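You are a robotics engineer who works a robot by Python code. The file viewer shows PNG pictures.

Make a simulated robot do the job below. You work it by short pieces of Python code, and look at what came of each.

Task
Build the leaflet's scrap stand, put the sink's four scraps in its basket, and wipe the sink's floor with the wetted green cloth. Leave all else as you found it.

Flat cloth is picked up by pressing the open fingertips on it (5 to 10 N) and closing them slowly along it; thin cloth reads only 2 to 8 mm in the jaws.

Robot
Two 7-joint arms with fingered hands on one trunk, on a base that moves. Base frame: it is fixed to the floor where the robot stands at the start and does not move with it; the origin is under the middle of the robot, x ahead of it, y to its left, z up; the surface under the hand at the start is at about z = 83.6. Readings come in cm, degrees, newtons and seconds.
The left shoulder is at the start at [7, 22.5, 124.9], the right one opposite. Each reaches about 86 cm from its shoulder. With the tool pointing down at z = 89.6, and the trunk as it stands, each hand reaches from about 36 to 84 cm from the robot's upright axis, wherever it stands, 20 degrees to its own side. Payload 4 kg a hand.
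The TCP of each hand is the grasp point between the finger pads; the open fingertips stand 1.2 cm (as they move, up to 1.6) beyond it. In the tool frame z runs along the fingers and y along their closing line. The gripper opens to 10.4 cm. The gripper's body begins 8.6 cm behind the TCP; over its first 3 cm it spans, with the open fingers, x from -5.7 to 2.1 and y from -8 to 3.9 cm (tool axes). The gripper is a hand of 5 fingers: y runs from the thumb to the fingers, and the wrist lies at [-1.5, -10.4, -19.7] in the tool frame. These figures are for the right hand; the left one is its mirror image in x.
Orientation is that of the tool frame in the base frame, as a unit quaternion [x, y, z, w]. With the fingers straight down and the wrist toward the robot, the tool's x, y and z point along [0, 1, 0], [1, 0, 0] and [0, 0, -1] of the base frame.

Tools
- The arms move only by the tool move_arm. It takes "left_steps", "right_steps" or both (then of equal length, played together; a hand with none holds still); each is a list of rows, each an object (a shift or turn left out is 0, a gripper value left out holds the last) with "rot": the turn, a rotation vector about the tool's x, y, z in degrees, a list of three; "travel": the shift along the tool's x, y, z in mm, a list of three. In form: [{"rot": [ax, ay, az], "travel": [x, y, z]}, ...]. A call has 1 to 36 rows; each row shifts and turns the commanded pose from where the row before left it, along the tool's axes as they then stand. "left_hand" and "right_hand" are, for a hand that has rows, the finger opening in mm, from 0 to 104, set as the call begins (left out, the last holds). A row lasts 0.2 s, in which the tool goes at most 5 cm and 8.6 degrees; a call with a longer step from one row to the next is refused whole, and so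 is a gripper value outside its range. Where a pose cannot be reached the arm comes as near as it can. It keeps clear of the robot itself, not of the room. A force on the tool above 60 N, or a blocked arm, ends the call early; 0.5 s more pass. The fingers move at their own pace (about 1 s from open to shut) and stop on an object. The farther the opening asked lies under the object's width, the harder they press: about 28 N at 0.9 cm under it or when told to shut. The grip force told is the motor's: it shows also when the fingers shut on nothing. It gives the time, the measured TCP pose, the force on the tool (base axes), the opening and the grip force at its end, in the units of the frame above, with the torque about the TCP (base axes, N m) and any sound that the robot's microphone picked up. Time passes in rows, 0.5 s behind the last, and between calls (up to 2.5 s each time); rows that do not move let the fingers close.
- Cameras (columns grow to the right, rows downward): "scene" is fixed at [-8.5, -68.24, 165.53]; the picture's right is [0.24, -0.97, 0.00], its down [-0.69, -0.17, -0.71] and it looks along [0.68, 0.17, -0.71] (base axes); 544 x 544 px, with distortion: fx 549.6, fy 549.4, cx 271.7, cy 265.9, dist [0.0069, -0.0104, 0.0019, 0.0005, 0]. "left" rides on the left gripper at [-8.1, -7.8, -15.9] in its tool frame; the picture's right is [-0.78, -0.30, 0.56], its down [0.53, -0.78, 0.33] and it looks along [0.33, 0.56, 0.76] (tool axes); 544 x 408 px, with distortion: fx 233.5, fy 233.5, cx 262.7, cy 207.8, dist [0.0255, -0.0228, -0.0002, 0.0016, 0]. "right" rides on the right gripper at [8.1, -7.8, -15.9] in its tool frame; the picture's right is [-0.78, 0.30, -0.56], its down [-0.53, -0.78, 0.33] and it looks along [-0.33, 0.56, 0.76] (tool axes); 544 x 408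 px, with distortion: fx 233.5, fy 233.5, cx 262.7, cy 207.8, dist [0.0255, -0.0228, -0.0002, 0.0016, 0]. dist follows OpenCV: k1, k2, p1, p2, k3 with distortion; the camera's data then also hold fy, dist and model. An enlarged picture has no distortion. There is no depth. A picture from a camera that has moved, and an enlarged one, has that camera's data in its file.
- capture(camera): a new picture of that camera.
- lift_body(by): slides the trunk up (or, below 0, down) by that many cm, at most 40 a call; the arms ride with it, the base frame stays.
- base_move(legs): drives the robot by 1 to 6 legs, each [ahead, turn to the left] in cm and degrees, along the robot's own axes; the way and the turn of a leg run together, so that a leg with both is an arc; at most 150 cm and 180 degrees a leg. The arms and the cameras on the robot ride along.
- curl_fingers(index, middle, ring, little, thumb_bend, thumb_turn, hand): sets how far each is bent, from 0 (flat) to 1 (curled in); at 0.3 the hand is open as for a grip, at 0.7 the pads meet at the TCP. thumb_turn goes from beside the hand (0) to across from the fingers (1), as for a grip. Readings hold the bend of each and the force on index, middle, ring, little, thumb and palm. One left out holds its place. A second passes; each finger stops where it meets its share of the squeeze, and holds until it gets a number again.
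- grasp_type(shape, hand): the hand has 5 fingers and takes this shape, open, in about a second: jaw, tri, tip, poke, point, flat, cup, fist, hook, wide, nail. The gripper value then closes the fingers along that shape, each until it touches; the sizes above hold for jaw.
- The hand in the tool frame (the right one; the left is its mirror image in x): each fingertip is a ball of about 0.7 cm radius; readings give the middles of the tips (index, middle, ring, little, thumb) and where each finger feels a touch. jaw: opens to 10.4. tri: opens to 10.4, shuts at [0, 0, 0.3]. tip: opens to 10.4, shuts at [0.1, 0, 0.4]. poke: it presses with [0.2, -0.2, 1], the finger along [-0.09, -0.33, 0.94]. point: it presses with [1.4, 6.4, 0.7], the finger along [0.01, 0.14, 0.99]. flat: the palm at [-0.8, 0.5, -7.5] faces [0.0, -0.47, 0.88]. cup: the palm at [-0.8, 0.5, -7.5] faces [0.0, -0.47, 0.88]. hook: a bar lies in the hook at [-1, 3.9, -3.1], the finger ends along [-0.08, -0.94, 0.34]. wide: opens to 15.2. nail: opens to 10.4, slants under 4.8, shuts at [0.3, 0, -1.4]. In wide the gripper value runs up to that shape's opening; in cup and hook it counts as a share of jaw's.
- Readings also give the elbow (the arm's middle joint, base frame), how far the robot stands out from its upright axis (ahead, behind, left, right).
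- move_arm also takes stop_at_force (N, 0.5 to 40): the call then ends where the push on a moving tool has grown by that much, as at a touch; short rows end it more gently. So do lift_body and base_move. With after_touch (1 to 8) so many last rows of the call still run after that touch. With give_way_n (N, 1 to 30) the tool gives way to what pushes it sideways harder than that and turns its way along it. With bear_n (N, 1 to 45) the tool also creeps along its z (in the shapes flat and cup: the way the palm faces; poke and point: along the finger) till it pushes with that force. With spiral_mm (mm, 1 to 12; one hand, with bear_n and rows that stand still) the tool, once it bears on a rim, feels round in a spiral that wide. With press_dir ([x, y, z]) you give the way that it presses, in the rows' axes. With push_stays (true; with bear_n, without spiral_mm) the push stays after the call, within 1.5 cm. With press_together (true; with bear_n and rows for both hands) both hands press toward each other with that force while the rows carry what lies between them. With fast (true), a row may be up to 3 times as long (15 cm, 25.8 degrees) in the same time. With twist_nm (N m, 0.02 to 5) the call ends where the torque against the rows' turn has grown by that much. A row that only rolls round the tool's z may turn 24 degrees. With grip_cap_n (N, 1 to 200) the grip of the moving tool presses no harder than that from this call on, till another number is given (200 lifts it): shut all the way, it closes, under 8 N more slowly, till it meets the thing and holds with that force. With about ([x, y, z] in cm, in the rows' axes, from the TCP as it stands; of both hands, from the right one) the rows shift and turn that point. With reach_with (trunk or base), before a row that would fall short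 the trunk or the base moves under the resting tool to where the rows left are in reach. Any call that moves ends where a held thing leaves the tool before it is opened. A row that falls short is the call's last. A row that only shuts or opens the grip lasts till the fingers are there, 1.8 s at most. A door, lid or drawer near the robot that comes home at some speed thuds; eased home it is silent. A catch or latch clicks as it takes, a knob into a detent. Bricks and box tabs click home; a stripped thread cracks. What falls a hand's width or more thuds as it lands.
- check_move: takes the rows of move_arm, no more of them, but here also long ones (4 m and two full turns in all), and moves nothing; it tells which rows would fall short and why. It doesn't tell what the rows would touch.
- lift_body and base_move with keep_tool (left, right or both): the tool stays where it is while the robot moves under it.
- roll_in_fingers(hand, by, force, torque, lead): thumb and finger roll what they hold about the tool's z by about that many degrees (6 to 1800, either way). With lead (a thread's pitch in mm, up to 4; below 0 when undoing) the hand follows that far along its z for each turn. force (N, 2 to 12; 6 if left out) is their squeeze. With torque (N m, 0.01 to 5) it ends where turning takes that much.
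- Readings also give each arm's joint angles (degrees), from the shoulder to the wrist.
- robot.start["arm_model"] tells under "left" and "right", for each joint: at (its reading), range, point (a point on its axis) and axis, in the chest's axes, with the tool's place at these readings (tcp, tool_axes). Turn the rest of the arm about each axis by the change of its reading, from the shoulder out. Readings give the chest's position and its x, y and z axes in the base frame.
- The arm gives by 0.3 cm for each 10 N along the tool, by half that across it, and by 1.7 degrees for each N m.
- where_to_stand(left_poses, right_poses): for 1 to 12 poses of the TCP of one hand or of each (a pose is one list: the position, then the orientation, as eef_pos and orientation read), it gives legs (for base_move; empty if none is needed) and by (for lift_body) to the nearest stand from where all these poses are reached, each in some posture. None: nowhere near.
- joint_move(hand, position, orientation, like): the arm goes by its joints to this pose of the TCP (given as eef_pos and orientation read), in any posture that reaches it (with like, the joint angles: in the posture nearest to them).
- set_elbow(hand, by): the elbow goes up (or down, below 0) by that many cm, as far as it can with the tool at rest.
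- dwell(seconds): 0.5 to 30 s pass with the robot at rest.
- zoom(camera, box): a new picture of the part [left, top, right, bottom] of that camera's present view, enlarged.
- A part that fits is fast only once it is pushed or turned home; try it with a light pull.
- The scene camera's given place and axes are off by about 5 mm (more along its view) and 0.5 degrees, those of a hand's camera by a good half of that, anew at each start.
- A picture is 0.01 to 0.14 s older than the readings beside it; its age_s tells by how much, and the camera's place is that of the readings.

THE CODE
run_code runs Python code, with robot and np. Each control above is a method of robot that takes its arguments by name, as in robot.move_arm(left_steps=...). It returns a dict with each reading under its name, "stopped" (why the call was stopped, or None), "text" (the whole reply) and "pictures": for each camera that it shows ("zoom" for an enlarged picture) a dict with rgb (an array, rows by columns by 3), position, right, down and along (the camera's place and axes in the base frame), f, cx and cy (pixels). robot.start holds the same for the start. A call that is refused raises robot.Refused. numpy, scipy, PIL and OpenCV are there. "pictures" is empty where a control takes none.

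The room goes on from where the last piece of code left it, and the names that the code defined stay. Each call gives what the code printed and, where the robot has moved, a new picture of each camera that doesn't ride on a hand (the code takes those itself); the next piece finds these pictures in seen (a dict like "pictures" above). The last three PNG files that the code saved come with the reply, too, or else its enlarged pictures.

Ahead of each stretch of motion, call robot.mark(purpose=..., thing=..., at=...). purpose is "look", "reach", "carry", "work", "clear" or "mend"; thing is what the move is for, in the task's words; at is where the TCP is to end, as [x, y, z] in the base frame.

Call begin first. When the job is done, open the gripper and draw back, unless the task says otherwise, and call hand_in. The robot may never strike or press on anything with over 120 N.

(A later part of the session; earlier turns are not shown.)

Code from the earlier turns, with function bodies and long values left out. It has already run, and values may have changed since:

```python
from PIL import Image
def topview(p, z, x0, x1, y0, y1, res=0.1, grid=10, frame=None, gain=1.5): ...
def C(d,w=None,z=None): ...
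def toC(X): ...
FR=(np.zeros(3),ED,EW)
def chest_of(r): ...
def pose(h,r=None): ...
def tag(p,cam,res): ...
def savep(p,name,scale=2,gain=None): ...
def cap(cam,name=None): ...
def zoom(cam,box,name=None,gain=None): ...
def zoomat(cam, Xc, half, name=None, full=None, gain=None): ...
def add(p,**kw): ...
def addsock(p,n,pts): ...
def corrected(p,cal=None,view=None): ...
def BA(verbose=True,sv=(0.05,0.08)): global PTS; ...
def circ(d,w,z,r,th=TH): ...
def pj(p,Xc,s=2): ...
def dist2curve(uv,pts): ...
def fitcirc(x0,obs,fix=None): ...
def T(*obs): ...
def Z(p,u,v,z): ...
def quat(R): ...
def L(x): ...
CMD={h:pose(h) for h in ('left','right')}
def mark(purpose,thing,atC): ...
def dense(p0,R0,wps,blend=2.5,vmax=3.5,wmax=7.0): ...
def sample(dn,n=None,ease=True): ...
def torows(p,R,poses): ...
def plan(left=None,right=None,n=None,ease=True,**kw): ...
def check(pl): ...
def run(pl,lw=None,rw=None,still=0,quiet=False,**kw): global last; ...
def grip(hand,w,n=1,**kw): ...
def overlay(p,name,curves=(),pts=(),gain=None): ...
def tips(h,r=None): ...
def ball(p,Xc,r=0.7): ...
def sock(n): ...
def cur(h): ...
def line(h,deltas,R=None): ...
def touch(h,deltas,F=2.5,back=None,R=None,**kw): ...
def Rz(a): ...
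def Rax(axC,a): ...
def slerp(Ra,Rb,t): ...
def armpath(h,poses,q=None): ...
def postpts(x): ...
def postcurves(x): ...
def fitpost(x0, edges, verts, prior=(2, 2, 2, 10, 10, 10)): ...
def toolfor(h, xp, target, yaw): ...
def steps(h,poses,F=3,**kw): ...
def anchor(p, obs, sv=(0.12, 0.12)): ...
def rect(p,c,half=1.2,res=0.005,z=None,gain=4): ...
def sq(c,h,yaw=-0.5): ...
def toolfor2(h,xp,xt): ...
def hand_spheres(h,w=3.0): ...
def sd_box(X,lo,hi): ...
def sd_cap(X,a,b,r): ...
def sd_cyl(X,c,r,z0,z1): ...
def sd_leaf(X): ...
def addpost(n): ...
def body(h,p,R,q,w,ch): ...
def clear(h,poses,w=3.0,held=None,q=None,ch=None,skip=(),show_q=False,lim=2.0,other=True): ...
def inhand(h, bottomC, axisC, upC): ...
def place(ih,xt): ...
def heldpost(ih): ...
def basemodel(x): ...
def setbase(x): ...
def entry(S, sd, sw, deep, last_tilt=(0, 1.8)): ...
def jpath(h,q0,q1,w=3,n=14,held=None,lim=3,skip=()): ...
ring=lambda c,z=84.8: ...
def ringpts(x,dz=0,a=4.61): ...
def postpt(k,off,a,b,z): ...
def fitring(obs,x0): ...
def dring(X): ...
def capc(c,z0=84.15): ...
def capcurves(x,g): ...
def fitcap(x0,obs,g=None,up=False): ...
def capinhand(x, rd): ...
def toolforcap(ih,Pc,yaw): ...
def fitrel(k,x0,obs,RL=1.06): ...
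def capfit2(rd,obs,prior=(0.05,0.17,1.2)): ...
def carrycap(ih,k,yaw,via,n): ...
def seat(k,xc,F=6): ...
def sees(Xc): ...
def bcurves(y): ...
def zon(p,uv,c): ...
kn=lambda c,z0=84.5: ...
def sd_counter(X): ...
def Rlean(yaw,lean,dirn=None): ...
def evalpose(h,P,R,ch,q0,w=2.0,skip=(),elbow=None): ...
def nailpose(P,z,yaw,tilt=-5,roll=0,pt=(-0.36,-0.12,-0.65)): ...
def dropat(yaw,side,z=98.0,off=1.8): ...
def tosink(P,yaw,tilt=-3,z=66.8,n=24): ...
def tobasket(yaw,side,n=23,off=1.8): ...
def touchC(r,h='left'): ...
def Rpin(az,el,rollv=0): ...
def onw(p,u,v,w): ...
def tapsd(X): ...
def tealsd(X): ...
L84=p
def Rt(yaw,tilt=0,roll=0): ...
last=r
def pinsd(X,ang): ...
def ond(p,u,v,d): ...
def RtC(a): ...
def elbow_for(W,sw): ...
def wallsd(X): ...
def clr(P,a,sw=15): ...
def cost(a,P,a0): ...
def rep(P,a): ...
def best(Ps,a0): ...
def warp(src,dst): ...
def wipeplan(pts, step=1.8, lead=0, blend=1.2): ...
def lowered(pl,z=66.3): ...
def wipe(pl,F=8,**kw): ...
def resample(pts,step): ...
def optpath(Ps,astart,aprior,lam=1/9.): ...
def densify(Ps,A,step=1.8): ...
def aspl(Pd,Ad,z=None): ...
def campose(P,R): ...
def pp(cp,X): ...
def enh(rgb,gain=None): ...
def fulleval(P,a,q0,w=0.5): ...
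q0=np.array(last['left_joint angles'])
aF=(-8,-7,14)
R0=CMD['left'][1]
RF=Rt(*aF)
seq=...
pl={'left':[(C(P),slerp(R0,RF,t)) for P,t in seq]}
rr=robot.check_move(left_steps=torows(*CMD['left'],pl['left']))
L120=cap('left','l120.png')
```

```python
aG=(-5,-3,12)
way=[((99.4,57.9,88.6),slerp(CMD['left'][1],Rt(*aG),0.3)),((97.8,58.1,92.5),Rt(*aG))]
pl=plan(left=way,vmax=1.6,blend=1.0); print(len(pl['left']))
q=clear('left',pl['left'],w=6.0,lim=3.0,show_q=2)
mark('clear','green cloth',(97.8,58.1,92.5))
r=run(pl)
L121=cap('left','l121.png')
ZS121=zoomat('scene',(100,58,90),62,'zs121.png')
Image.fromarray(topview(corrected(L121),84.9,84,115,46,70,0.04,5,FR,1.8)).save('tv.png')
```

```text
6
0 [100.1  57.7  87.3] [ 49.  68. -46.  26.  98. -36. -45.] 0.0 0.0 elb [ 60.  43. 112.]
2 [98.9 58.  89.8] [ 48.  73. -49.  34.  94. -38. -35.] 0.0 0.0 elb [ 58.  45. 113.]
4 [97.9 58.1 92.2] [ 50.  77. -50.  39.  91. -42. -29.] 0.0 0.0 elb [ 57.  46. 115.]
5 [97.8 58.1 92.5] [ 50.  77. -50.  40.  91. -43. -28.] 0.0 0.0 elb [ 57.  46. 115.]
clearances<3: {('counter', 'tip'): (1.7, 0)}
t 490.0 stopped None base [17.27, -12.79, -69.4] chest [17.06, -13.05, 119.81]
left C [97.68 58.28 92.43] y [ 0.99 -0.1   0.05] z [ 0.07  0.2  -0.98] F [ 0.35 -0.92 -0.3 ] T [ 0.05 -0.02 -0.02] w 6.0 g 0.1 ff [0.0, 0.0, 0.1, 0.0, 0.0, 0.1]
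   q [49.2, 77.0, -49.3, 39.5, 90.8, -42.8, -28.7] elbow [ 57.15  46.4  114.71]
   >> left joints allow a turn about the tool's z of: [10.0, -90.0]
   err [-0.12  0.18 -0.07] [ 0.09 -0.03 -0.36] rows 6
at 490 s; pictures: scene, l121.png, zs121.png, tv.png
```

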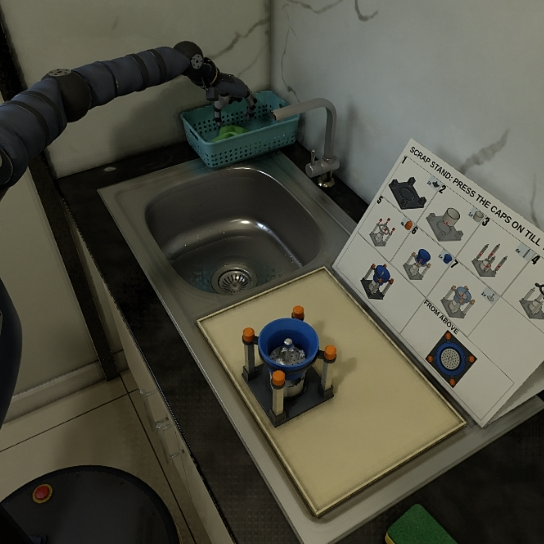

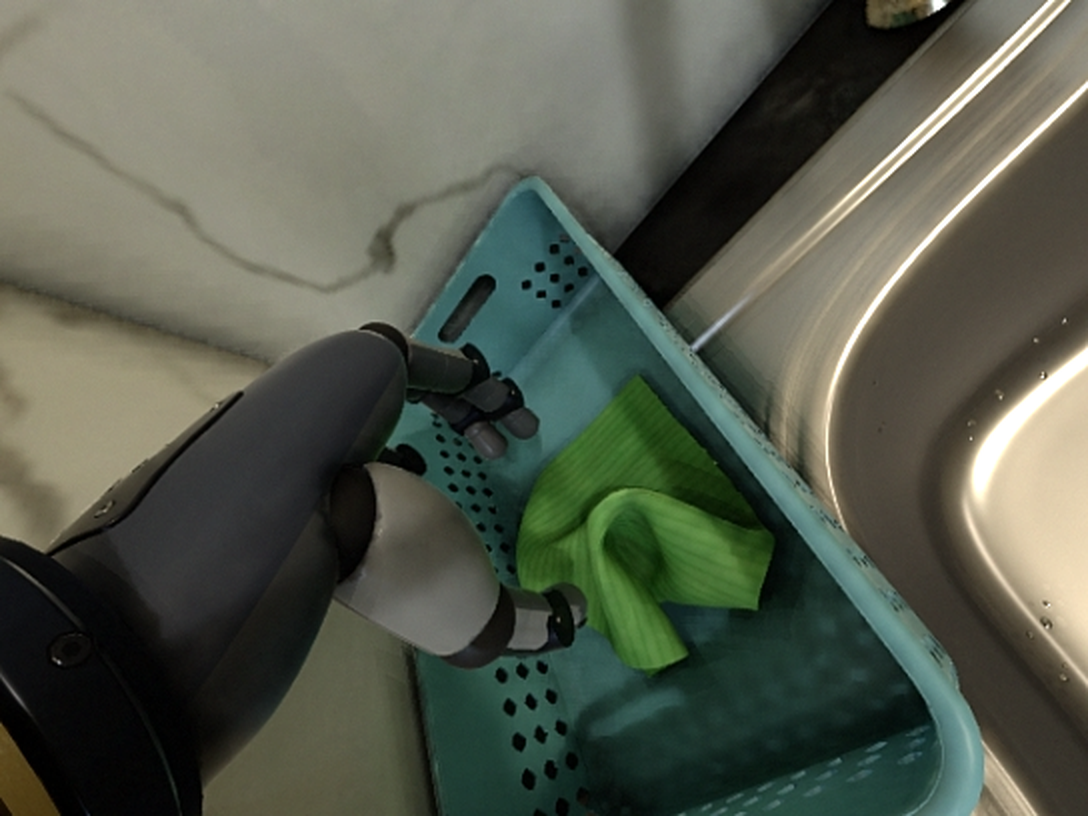

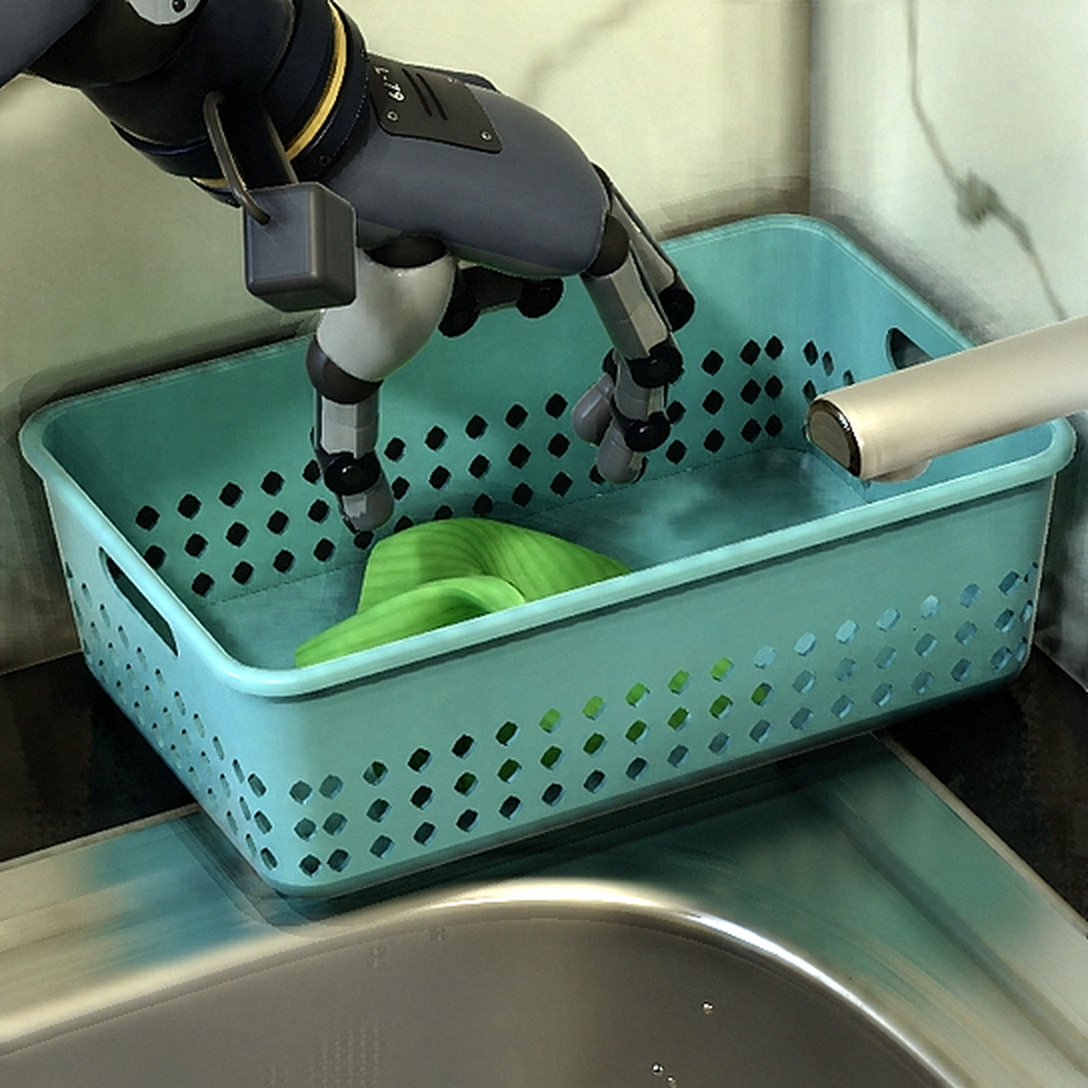

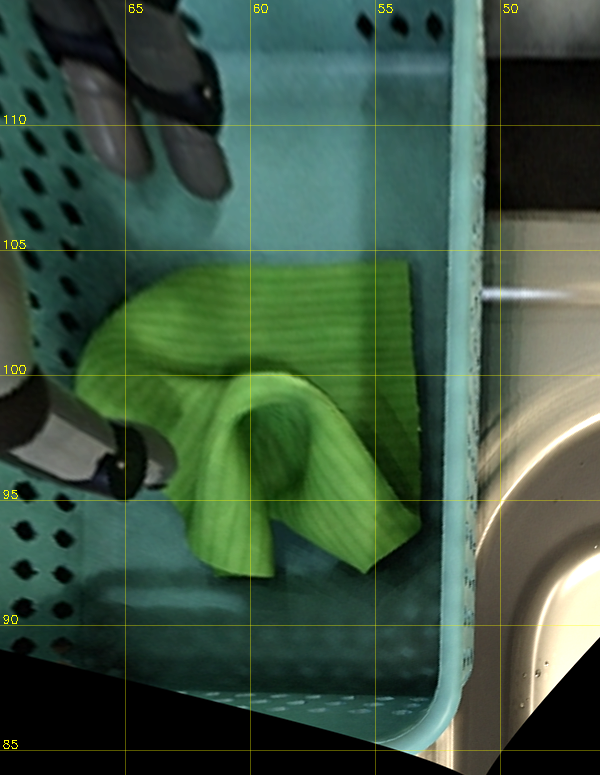

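```python
ch=chest_of(last); q0=np.array(last['left_joint angles'])
print(last['left_fingertips'])
for P in ((98.9,58.0,86.0),(99.8,58.0,86.0)):
    for a in ((0,-2,12),(0,-2,16),(6,-2,12),(6,-2,16),(10,-2,14),(10,-2,18)):
        R=Rt(*a); tp=toC(C(P)+np.array([[-0.85,3.45,0.45],[0.85,3.45,0.45],[0,-3.55,0.34]])@R.T)
        print(P,a,*fulleval(P,a,q0,w=5.5), '| open', fulleval(P,a,q0,w=10.4)[2],'tips',tp.round(1).tolist())
ZL121=zoomat('left',(97,59,86),85,'zl121.png')
print(T((ZS121,480,577),(L121,630,490)))
```

```text
[[-0.96, 3.69, 0.38], [0.85, 3.75, 0.35], [2.48, -0.69, -5.58], [3.66, -0.76, -6.19], [0.03, -3.86, 0.28]]
(98.9, 58.0, 86.0) (0, -2, 12) [52, 67, -51, 25, 88, -38, -30] 0.0 {'teal': (3.2, 'palm')} W [ 88.  55. 105.] E [ 60.  42. 112.] | open {'teal': (3.2, 'palm')} tips [[102.4, 57.2, 85.5], [102.4, 58.9, 85.9], [95.4, 58.1, 85.5]]
(98.9, 58.0, 86.0) (0, -2, 16) [50, 69, -54, 31, 82, -36, -21] 0.0 {'teal': (2.6, 'palm')} W [ 88.  54. 105.] E [ 59.  43. 112.] | open {'teal': (2.6, 'palm')} tips [[102.4, 57.3, 85.5], [102.4, 58.9, 85.9], [95.4, 58.1, 85.6]]
(98.9, 58.0, 86.0) (6, -2, 12) [52, 68, -54, 28, 81, -37, -15] 0.0 {'teal': (2.9, 'thumb')} W [ 88.  54. 105.] E [ 60.  43. 112.] | open {'teal': (2.9, 'thumb')} tips [[102.4, 57.6, 85.5], [102.2, 59.3, 85.9], [95.4, 57.7, 85.5]]
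(98.9, 58.0, 86.0) (6, -2, 16) [51, 69, -56, 33, 74, -36, -7] 0.0 {'teal': (2.4, 'thumb')} W [ 88.  53. 105.] E [ 60.  43. 112.] | open {'teal': (2.4, 'thumb')} tips [[102.4, 57.7, 85.5], [102.2, 59.3, 85.9], [95.4, 57.7, 85.6]]
(98.9, 58.0, 86.0) (10, -2, 14) [52, 68, -56, 32, 72, -38, -3] 0.0 {'teal': (2.3, 'thumb')} W [ 89.  53. 105.] E [ 60.  43. 112.] | open {'teal': (2.2, 'thumb')} tips [[102.4, 57.9, 85.5], [102.1, 59.5, 85.9], [95.4, 57.5, 85.5]]
(98.9, 58.0, 86.0) (10, -2, 18) [51, 68, -57, 35, 65, -38, 3] 0.0 {'teal': (1.8, 'thumb')} W [ 89.  52. 105.] E [ 60.  43. 112.] | open {'teal': (1.8, 'thumb')} tips [[102.4, 57.9, 85.4], [102.1, 59.5, 86.0], [95.4, 57.5, 85.6]]
(99.8, 58.0, 86.0) (0, -2, 12) [59, 61, -50, 12, 89, -39, -40] 0.0 {'teal': (3.2, 'palm')} W [ 89.  55. 105.] E [ 63.  39. 112.] | open {'teal': (3.2, 'palm')} tips [[103.3, 57.2, 85.5], [103.3, 58.9, 85.9], [96.3, 58.1, 85.5]]
(99.8, 58.0, 86.0) (0, -2, 16) [54, 65, -54, 24, 83, -36, -27] 0.0 {'teal': (2.6, 'palm')} W [ 89.  54. 105.] E [ 61.  42. 112.] | open {'teal': (2.6, 'palm')} tips [[103.3, 57.3, 85.5], [103.3, 58.9, 85.9], [96.3, 58.1, 85.6]]
(99.8, 58.0, 86.0) (6, -2, 12) [57, 63, -54, 20, 82, -38, -22] 0.0 {'teal': (2.9, 'thumb')} W [ 89.  54. 105.] E [ 62.  41. 112.] | open {'teal': (2.9, 'thumb')} tips [[103.3, 57.6, 85.5], [103.1, 59.3, 85.9], [96.3, 57.7, 85.5]]
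(99.8, 58.0, 86.0) (6, -2, 16) [55, 65, -56, 26, 75, -36, -13] 0.0 {'teal': (2.4, 'thumb')} W [ 89.  53. 105.] E [ 61.  42. 112.] | open {'teal': (2.4, 'thumb')} tips [[103.3, 57.7, 85.5], [103.1, 59.3, 85.9], [96.3, 57.7, 85.6]]
(99.8, 58.0, 86.0) (10, -2, 14) [56, 64, -57, 25, 74, -37, -8] 0.0 {'teal': (2.3, 'thumb')} W [ 89.  53. 105.] E [ 61.  41. 112.] | open {'teal': (2.2, 'thumb')} tips [[103.3, 57.9, 85.5], [103.0, 59.5, 85.9], [96.3, 57.5, 85.5]]
(99.8, 58.0, 86.0) (10, -2, 18) [55, 65, -58, 29, 66, -37, -1] 0.0 {'teal': (1.8, 'thumb')} W [ 90.  52. 105.] E [ 61.  42. 112.] | open {'teal': (1.8, 'thumb')} tips [[103.3, 57.9, 85.4], [103.0, 59.5, 86.0], [96.3, 57.5, 85.6]]
(array([95.66, 54.48, 91.49]), [0.3, 0.3])
at 490 s; pictures: zl121.png
```

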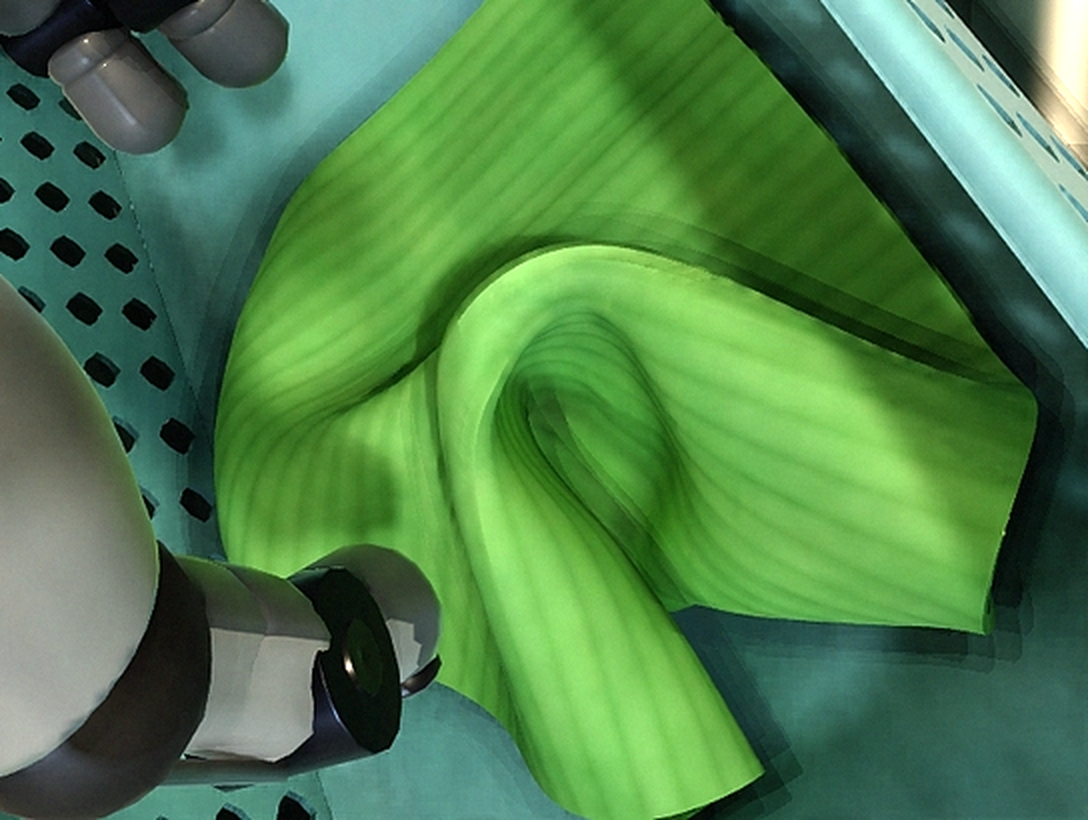

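```python
aS=(0,-2,12); RS=Rt(*aS)
pl=plan(left=[((98.6,58.2,89.5),RS),((98.7,58.2,86.7),RS)],vmax=1.6,blend=1.0); print(len(pl['left']))
q=clear('left',pl['left'],w=5.0,lim=3.0)
mark('reach','green cloth',(98.7,58.2,86.0))
r=run(pl,lw=42)
L122=cap('left','l122.png')
Image.fromarray(topview(corrected(L122),84.9,84,115,46,70,0.04,5,FR,1.8)).save('tv.png')
print(tips('left'))
```

```text
6
clearances<3: {('counter', 'tip'): (1.4, 5), ('counter', 'fing'): (3.0, 5)}
t 491.5 stopped None base [17.27, -12.79, -69.4] chest [17.04, -13.07, 119.82]
left C [98.75 58.25 86.76] y [ 1.   -0.01  0.03] z [ 0.03  0.21 -0.98] F [0.07 0.49 1.2 ] T [0.   0.01 0.01] w 4.29 g 0.0 ff [0.0, 0.0, 0.0, 0.0, 0.1, 0.0]
   q [51.7, 66.9, -48.6, 24.7, 87.1, -39.6, -30.8] elbow [ 60.26  42.55 111.84]
   >> left joints allow a turn about the tool's z of: [0.0, 0.0]
   err [0.05 0.05 0.06] [-0.07  0.21 -0.41] rows 6
[[101.59  57.44  86.26]
 [101.63  59.19  86.62]
 [ 97.97  59.61  92.62]
 [ 97.81  60.56  93.55]
 [ 95.85  58.37  86.38]]
at 492 s; pictures: scene, l122.png, tv.png
```

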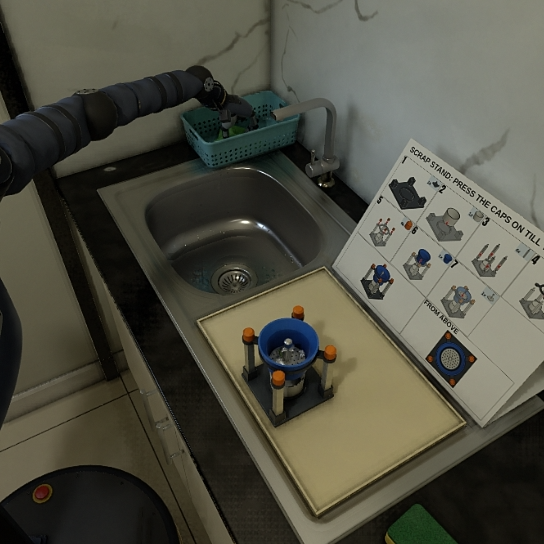

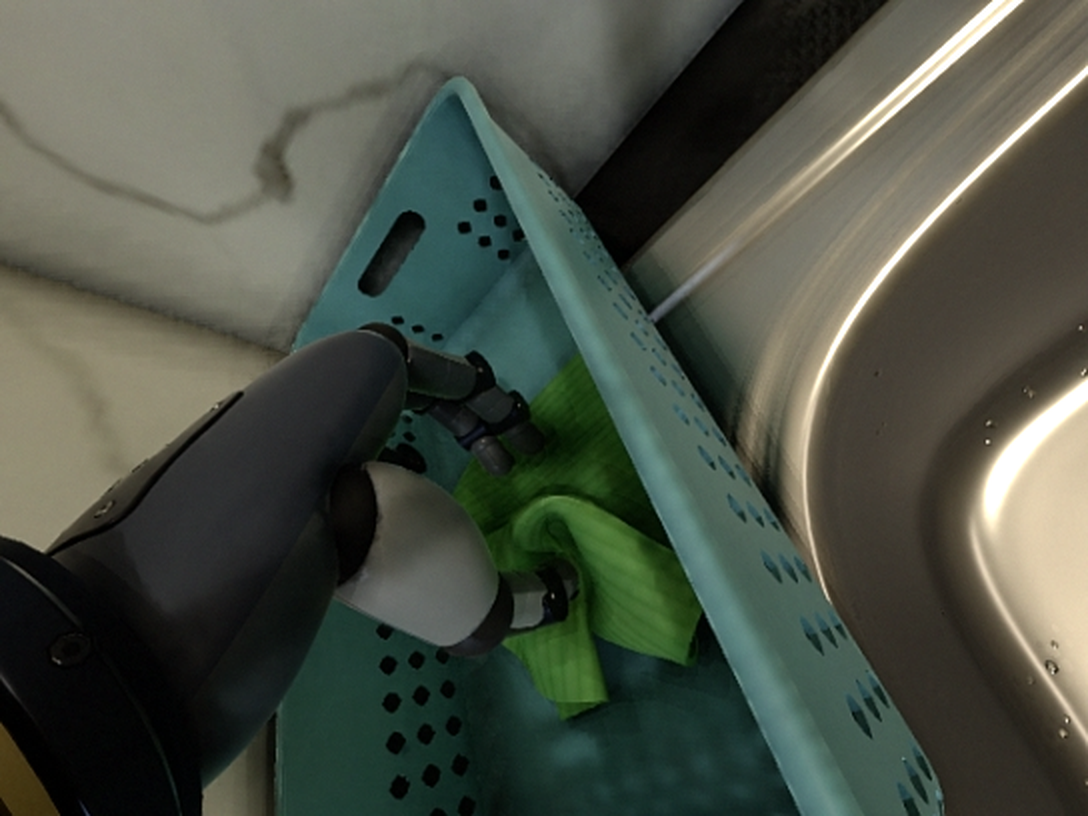

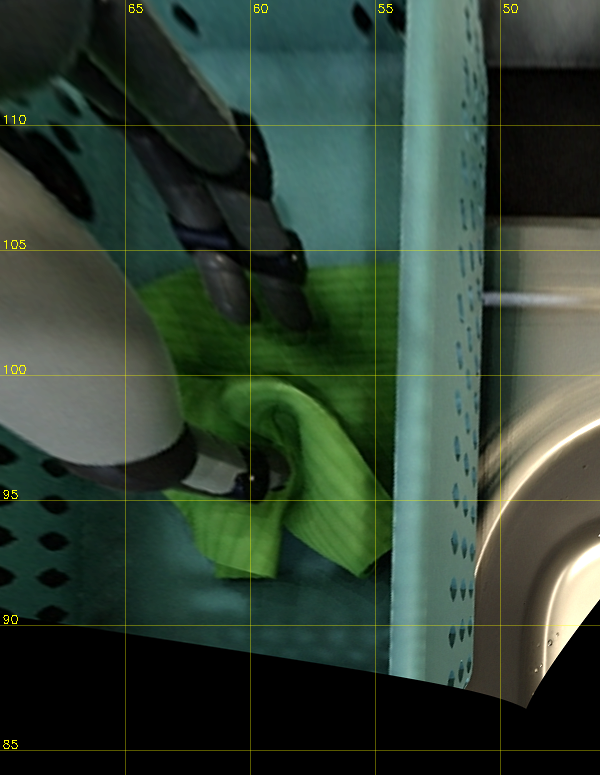

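```python
mark('work','green cloth',(99.4,58.2,85.9))
r=wipe({'left':[CMD['left']]*4},6)
print(tips('left'))
if 3.5<toC(r['left_ft_force'])[2]<12:
    p0,R0=CMD['left']
    pl={'left':[(p0+C((x,0,0)),R0) for x in (0.15,0.35,0.55,0.7,0.7,0.7)]}
    r=wipe(pl,6,lw=104)
L123=cap('left','l123.png')
ZS123=zoomat('scene',(100,58,90),62,'zs123.png')
Image.fromarray(topview(corrected(L123),84.9,84,115,46,70,0.04,5,FR,1.8)).save('tv.png')
print(tips('left'))
```

```text
t 492.8 stopped None base [17.27, -12.79, -69.4] chest [16.96, -13.06, 119.82]
left C [98.71 58.22 86.25] y [ 1.   -0.01  0.03] z [ 0.03  0.21 -0.98] F [-0.71 -1.27  4.  ] T [0.   0.11 0.03] w 4.04 g 0.1 ff [0.0, 0.0, 0.1, 0.0, 0.1, 0.1]
   q [51.7, 66.2, -48.4, 23.6, 87.2, -39.3, -31.5] elbow [ 60.35  42.29 111.8 ]
   >> left joints allow a turn about the tool's z of: [0.0, 0.0]
   err [ 0.01  0.02 -0.45] [ 0.08  0.28 -0.4 ] rows 4
bend [0.54, 0.54, 0.95, 0.96, 0.56, 1.0] tips [[-0.88, 2.83, 0.41], [0.9, 2.86, 0.42], [2.54, -0.62, -5.48], [3.66, -0.76, -6.19], [0.06, -2.88, 0.36]]
[[101.54  57.41  85.75]
 [101.58  59.15  86.11]
 [ 97.92  59.56  92.12]
 [ 97.77  60.51  93.04]
 [ 95.84  58.38  85.82]]
t 494.5 stopped None base [17.27, -12.79, -69.4] chest [16.89, -13.12, 119.94]
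left C [99.31 58.1  85.59] y [ 1.   -0.01  0.02] z [ 0.03  0.21 -0.98] F [-2.12 -0.71  4.8 ] T [-0.01  0.31  0.06] w 10.12 g 0.1 ff [0.1, 0.0, 0.0, 0.0, 0.0, 0.0]
   q [58.6, 60.3, -47.3, 11.0, 87.1, -39.9, -41.1] elbow [ 62.71  39.46 111.95]
   >> left hand out of reach, approached as far as the arm can: row 6 (row 6: the arm is stretched; short by 0.0 cm and 0.0 degrees)
   >> left joints allow a turn about the tool's z of: [0.0, 0.0]
   err [-0.1  -0.12 -0.66] [ 0.03  0.37 -0.07] rows 6
bend [0.31, 0.3, 0.95, 0.96, 0.07, 0.98] tips [[-0.84, 5.64, 0.37], [0.92, 5.9, 0.41], [2.54, -0.62, -5.48], [3.66, -0.76, -6.19], [-0.13, -6.33, 0.02]]
[[104.95  57.28  85.18]
 [105.22  59.01  85.52]
 [ 98.56  59.44  91.46]
 [ 98.41  60.39  92.39]
 [ 92.98  58.05  85.4 ]]
at 495 s; pictures: scene, l123.png, zs123.png, tv.png
```

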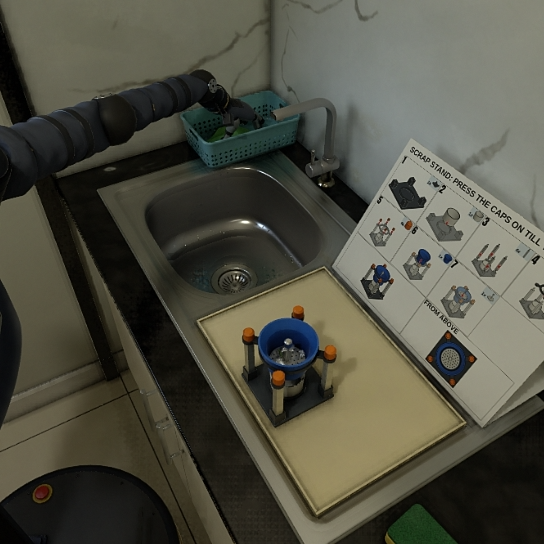

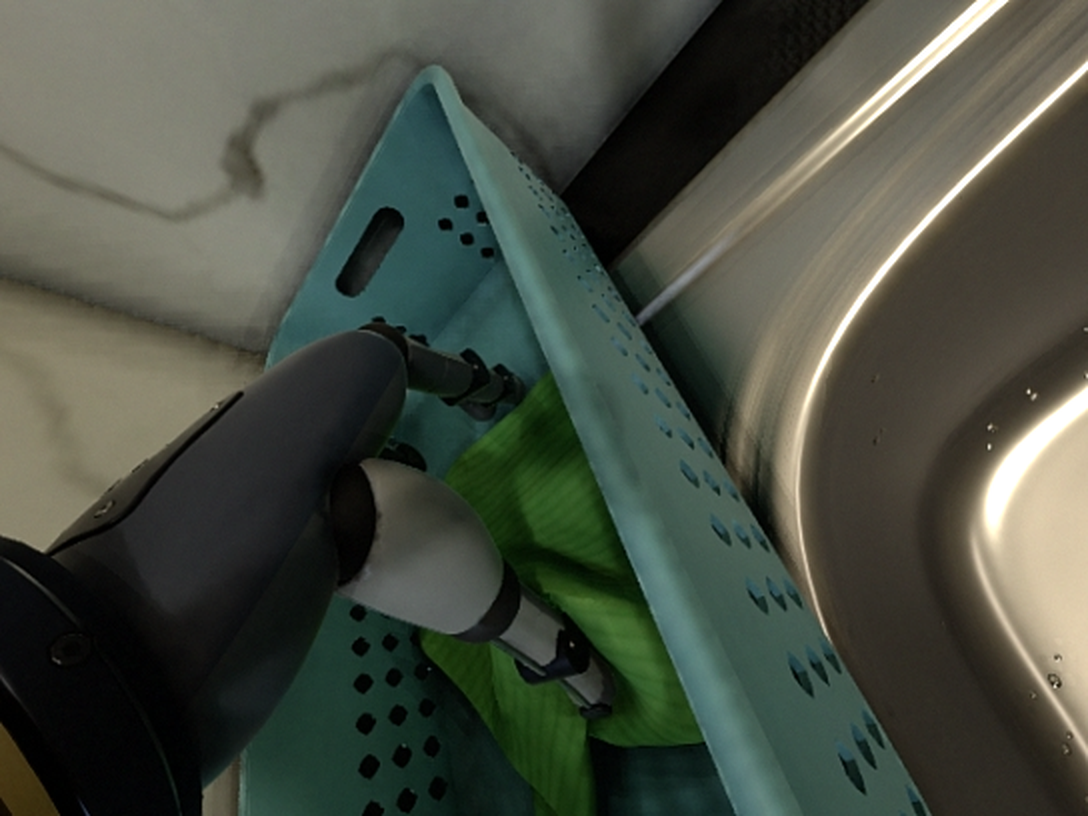

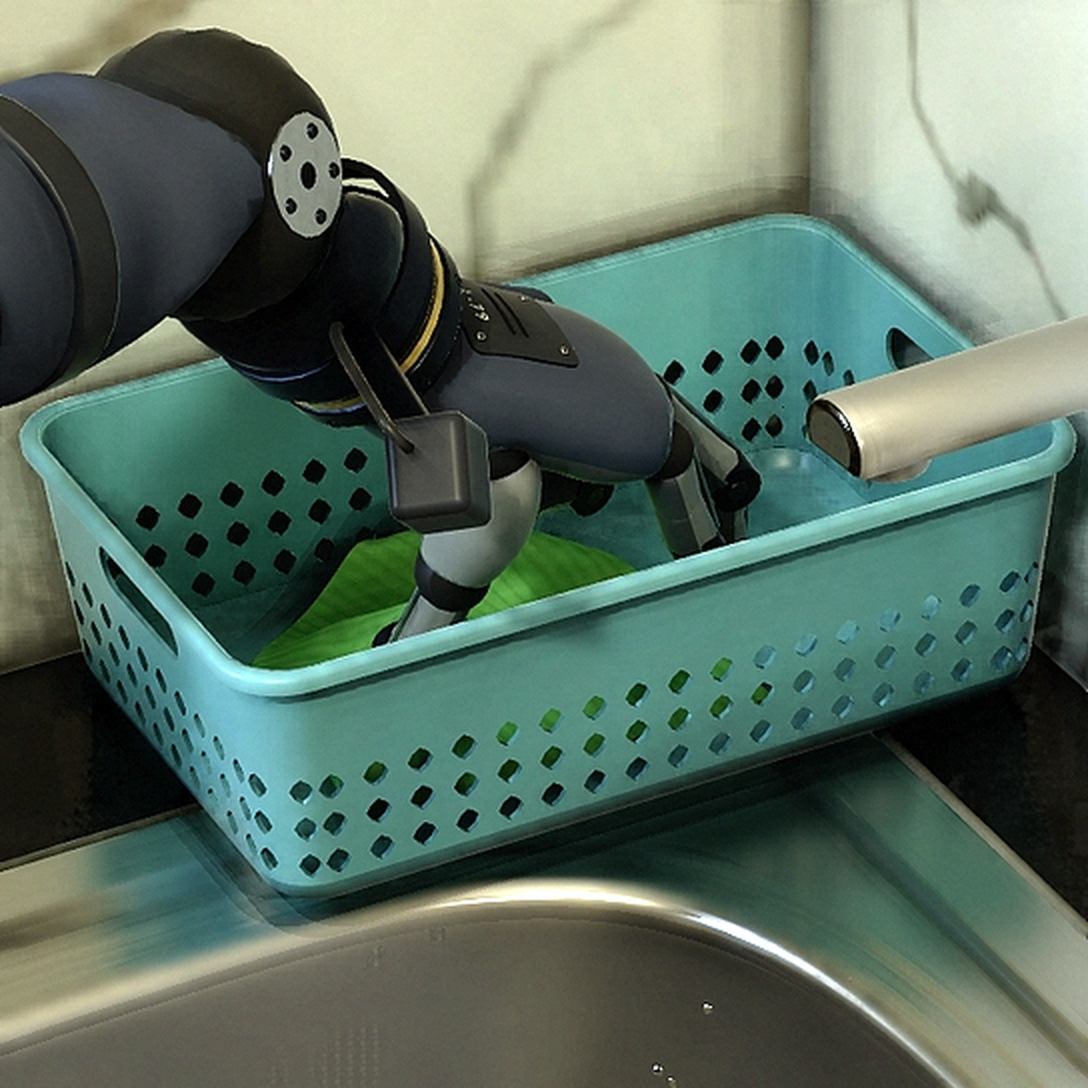

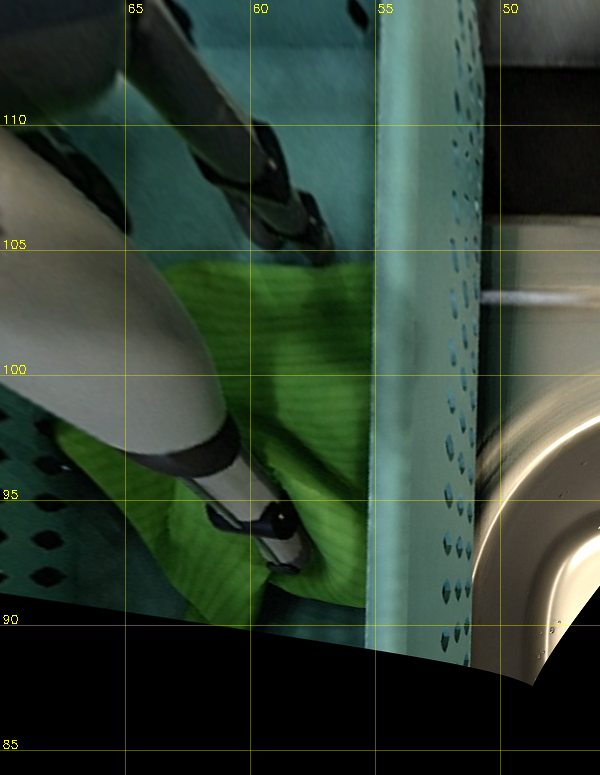

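```python
aG=(0,-3,13)
way=[((99.2,58.1,87.5),CMD['left'][1]),((98.2,58.2,92),Rt(*aG))]
pl=plan(left=way,vmax=1.8,blend=1.0); print(len(pl['left']))
q=clear('left',pl['left'],w=10.4,lim=3.0,show_q=2)
mark('clear','green cloth',(98.2,58.2,92))
r=run(pl)
L124=cap('left','l124.png')
ZS124=zoomat('scene',(100,58,90),62,'zs124.png')
Image.fromarray(np.hstack([topview(corrected(L84),84.9,84,115,46,70,0.04,5,FR,1.8),topview(corrected(L124),84.9,84,115,46,70,0.04,5,FR,1.8)])).save('tv.png')
```

```text
6
0 [99.3 58.1 86.1] [ 59.  61. -48.  12.  87. -40. -41.] 0.0 0.0 elb [ 63.  39. 112.]
2 [98.9 58.1 89. ] [ 53.  69. -50.  29.  85. -41. -27.] 0.0 0.0 elb [ 60.  43. 113.]
4 [98.3 58.2 91.6] [ 51.  75. -51.  38.  83. -42. -19.] 0.0 0.0 elb [ 58.  45. 115.]
5 [98.2 58.2 92. ] [ 50.  76. -51.  40.  83. -42. -19.] 0.0 0.0 elb [ 57.  46. 115.]
clearances<3: {('counter', 'tip'): (0.8, 0), ('counter', 'fing'): (2.3, 0), ('counter', 'thumb'): (2.4, 0)}
t 496.5 stopped None base [17.27, -12.79, -69.4] chest [17.14, -13.05, 119.8]
left C [98.36 58.45 91.81] y [ 1.   -0.    0.06] z [ 0.06  0.22 -0.97] F [-0.42  0.14  0.4 ] T [-0.04 -0.01  0.01] w 10.07 g 0.1 ff [0.0, 0.0, 0.1, 0.0, 0.0, 0.0]
   q [49.7, 75.2, -49.1, 39.2, 82.3, -41.5, -18.6] elbow [ 57.43  45.55 114.22]
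   >> left joints allow a turn about the tool's z of: [10.0, -80.0]
   err [ 0.16  0.25 -0.19] [-0.21 -0.34  0.19] rows 6
at 497 s; pictures: scene, l124.png, zs124.png, tv.png
```

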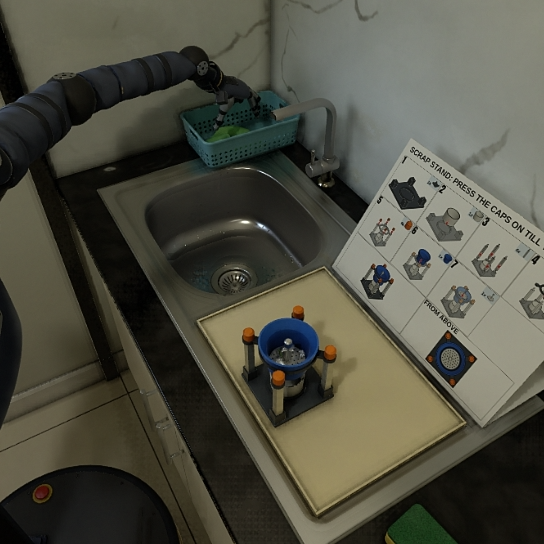

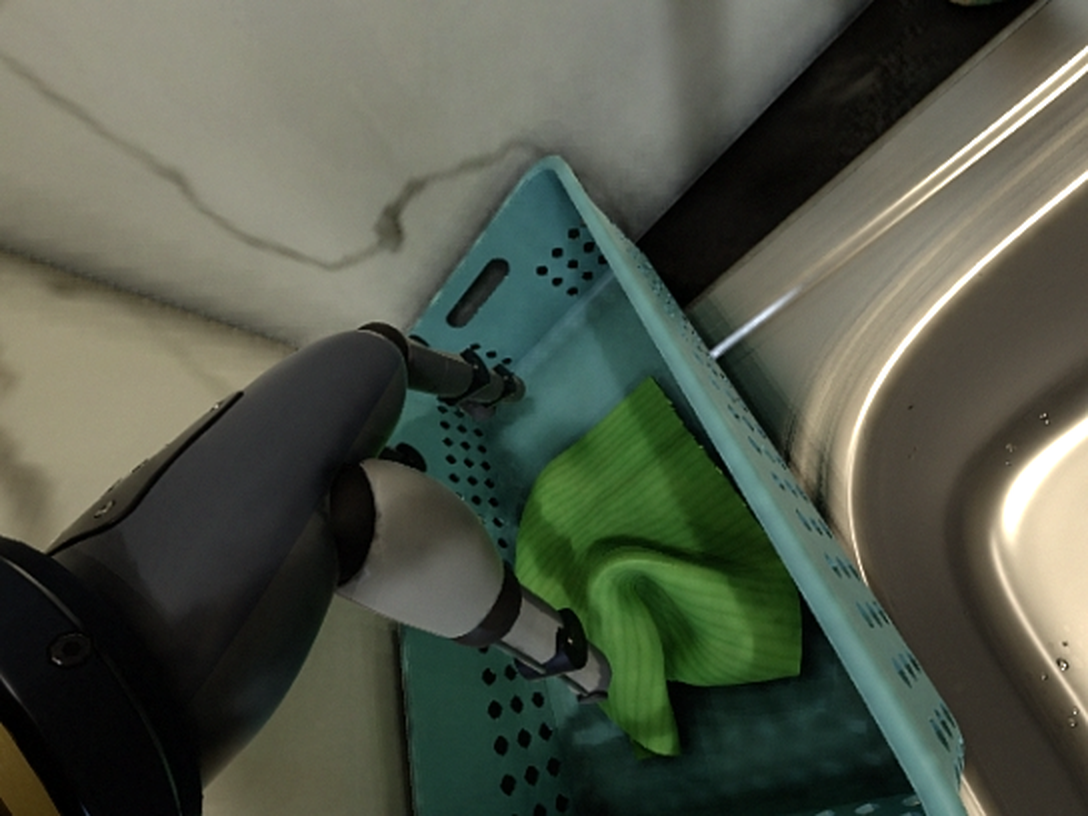

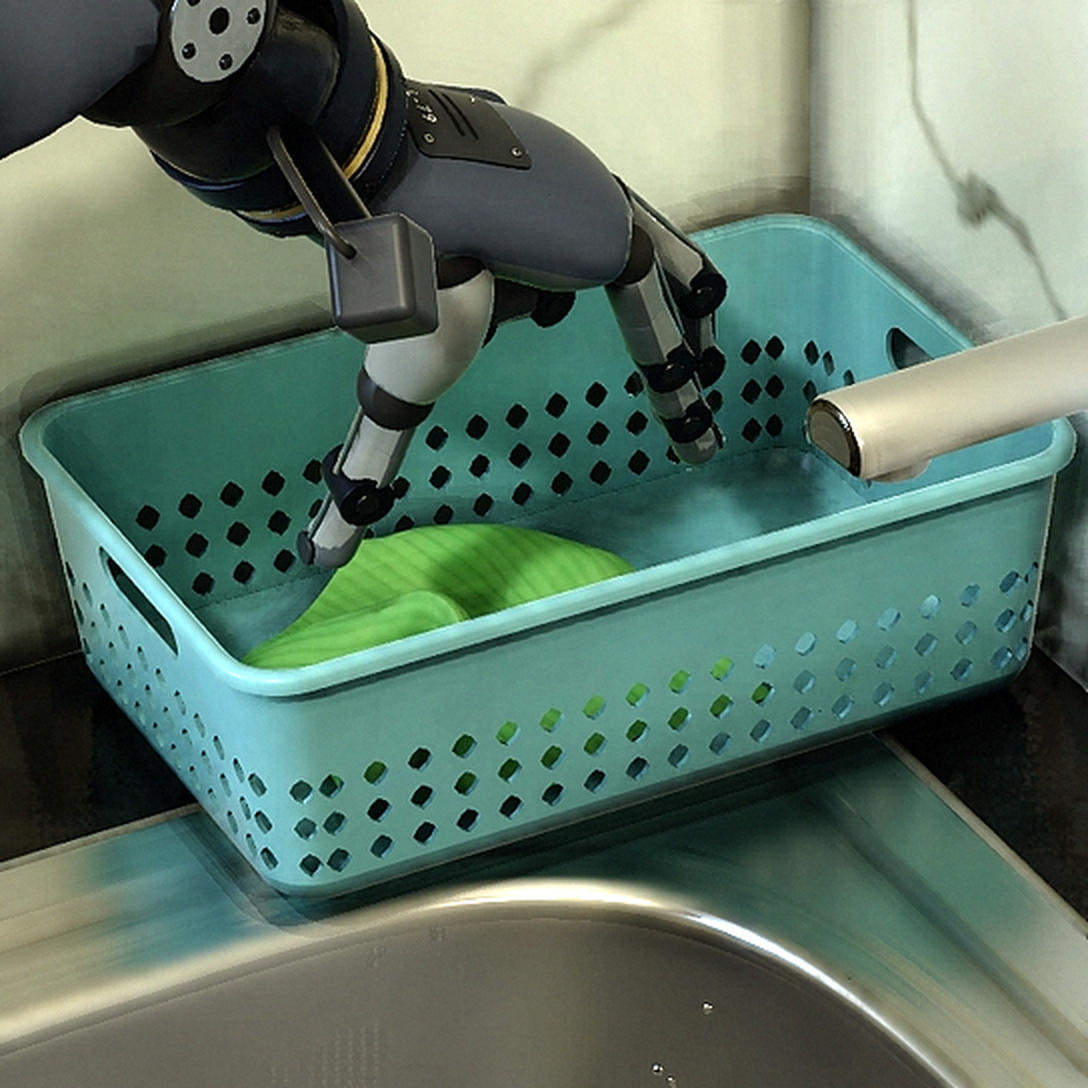

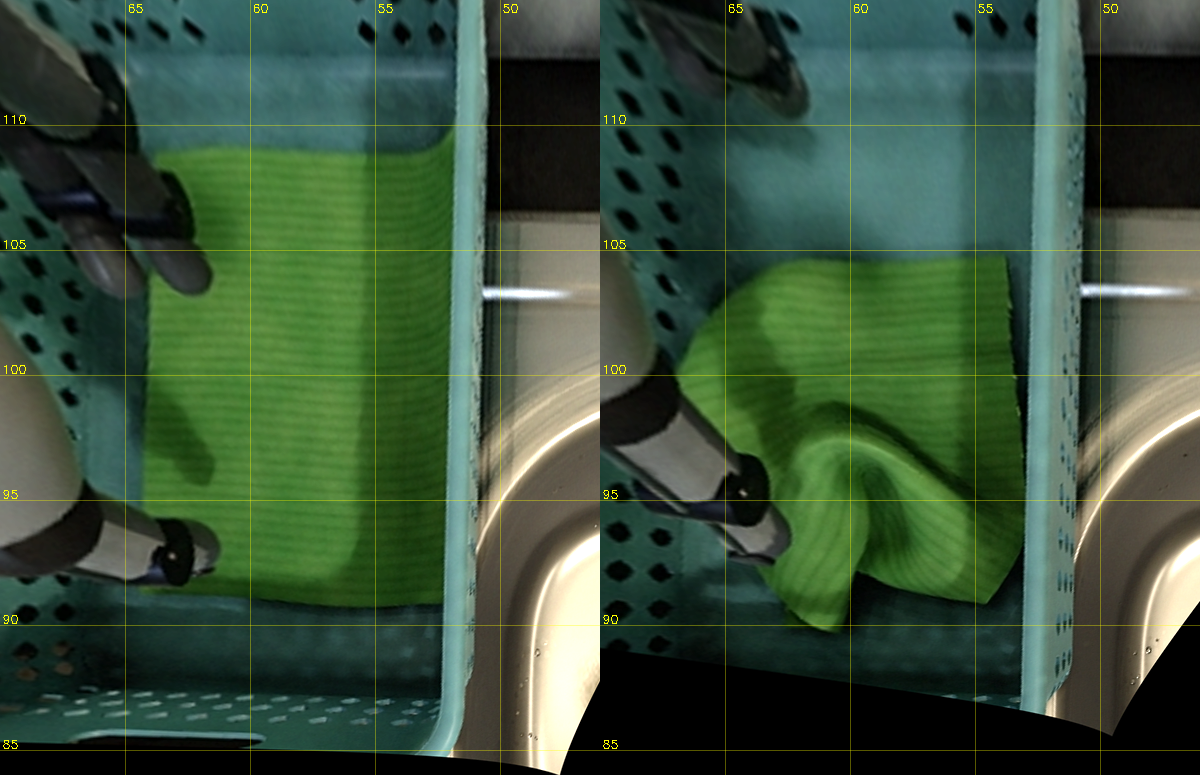

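```python
ch=chest_of(last); q0=np.array(last['left_joint angles'])
TIP=np.array([-1.4,6.4,0.7])
for X in ((101.6,58.6,84.9),(104,57.9,84.9),(106.2,57.2,84.9)):
    for a in ((0,4,12),(4,0,14),(6,-2,14),(8,-4,14),(8,-6,14),(8,-8,12),(12,-5,12)):
        R=Rt(*a); P=toC(C(X)-R@TIP)
        print(X,a,P.round(1),*fulleval(P,a,q0,w=1.0))
```

```text
(101.6, 58.6, 84.9) (0, 4, 12) [95.3 59.8 86.3] [47, 72, -49, 31, 86, -44, -25] 0.0 {'teal': (1.8, 'little'), 'sidewall': (3.6, 'little')} W [ 86.  57. 107.] E [ 58.  45. 113.]
(101.6, 58.6, 84.9) (4, 0, 14) [95.1 59.3 85.9] [40, 77, -53, 43, 82, -36, -8] 0.0 {'teal': (1.4, 'thumb'), 'sidewall': (4.1, 'little')} W [ 85.  55. 105.] E [ 56.  47. 114.]
(101.6, 58.6, 84.9) (6, -2, 14) [95.1 59.1 85.7] [38, 79, -55, 47, 80, -33, 0] 0.0 {'teal': (1.1, 'thumb'), 'sidewall': (4.3, 'little')} W [ 84.  55. 105.] E [ 56.  47. 114.]
(101.6, 58.6, 84.9) (8, -4, 14) [95.  58.9 85.5] [36, 80, -56, 50, 75, -30, 8] 0.0 {'teal': (0.9, 'thumb')} W [ 84.  54. 104.] E [ 55.  48. 114.]
(101.6, 58.6, 84.9) (8, -6, 14) [95.  59.  85.3] [35, 81, -56, 52, 74, -27, 12] 0.0 {'teal': (0.5, 'thumb')} W [ 83.  54. 104.] E [ 55.  48. 115.]
(101.6, 58.6, 84.9) (8, -8, 12) [95. 59. 85.] [33, 81, -57, 52, 78, -22, 11] 0.0 {'teal': (0.2, 'thumb'), 'sidewall': (4.3, 'little')} W [ 82.  55. 103.] E [ 54.  48. 115.]
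(101.6, 58.6, 84.9) (12, -5, 12) [95.  58.5 85.3] [36, 80, -56, 52, 71, -30, 18] 0.0 {'teal': (0.8, 'thumb')} W [ 84.  54. 104.] E [ 55.  48. 115.]
(104, 57.9, 84.9) (0, 4, 12) [97.7 59.1 86.3] [62, 61, -49, 9, 82, -46, -39] 0.1 {'teal': (2.5, 'little'), 'sidewall': (4.3, 'little')} W [ 89.  56. 107.] E [ 63.  39. 113.]
(104, 57.9, 84.9) (4, 0, 14) [97.5 58.6 85.9] [48, 70, -52, 33, 79, -39, -14] 0.0 {'teal': (3.0, 'little')} W [ 87.  55. 105.] E [ 59.  44. 112.]
(104, 57.9, 84.9) (6, -2, 14) [97.5 58.4 85.7] [45, 72, -52, 38, 77, -36, -6] 0.0 {'teal': (3.0, 'flange')} W [ 87.  54. 105.] E [ 58.  45. 112.]
(104, 57.9, 84.9) (8, -4, 14) [97.4 58.2 85.5] [42, 74, -53, 42, 73, -33, 2] 0.0 {'teal': (2.4, 'flange')} W [ 86.  53. 104.] E [ 57.  46. 113.]
(104, 57.9, 84.9) (8, -6, 14) [97.4 58.3 85.3] [40, 75, -53, 44, 73, -30, 5] 0.0 {'teal': (1.7, 'flange')} W [ 86.  53. 104.] E [ 57.  46. 113.]
(104, 57.9, 84.9) (8, -8, 12) [97.4 58.3 85. ] [37, 76, -53, 44, 77, -26, 4] 0.0 {'teal': (1.1, 'flange')} W [ 85.  54. 103.] E [ 56.  46. 113.]
(104, 57.9, 84.9) (12, -5, 12) [97.4 57.8 85.3] [41, 74, -53, 44, 70, -33, 11] 0.0 {'teal': (2.1, 'flange')} W [ 86.  53. 104.] E [ 57.  46. 113.]
(106.2, 57.2, 84.9) (0, 4, 12) [99.9 58.4 86.3] [64, 58, -50, 7, 81, -43, -38] 1.1 {'teal': (3.2, 'little')} W [ 90.  55. 106.] E [ 64.  38. 113.]
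(106.2, 57.2, 84.9) (4, 0, 14) [99.7 57.9 85.9] [58, 62, -52, 17, 78, -40, -25] 0.0 {'teal': (2.8, 'thumb')} W [ 90.  54. 105.] E [ 63.  40. 112.]
(106.2, 57.2, 84.9) (6, -2, 14) [99.7 57.7 85.7] [53, 65, -52, 26, 76, -37, -15] 0.0 {'teal': (2.5, 'thumb')} W [ 89.  53. 105.] E [ 61.  42. 112.]
(106.2, 57.2, 84.9) (8, -4, 14) [99.6 57.5 85.5] [49, 67, -53, 32, 73, -35, -5] 0.0 {'teal': (2.0, 'thumb')} W [ 88.  53. 104.] E [ 60.  43. 111.]
(106.2, 57.2, 84.9) (8, -6, 14) [99.6 57.6 85.3] [46, 69, -53, 35, 72, -32, -2] 0.0 {'teal': (2.0, 'thumb')} W [ 88.  53. 104.] E [ 59.  44. 111.]
(106.2, 57.2, 84.9) (8, -8, 12) [99.6 57.6 85. ] [44, 70, -51, 36, 77, -29, -4] 0.0 {'teal': (2.1, 'flange')} W [ 87.  53. 103.] E [ 59.  44. 111.]
(106.2, 57.2, 84.9) (12, -5, 12) [99.6 57.1 85.3] [48, 68, -53, 35, 69, -34, 4] 0.0 {'teal': (1.5, 'thumb')} W [ 88.  52. 104.] E [ 59.  43. 111.]
at 497 s; pictures: none, as the robot has not moved
```

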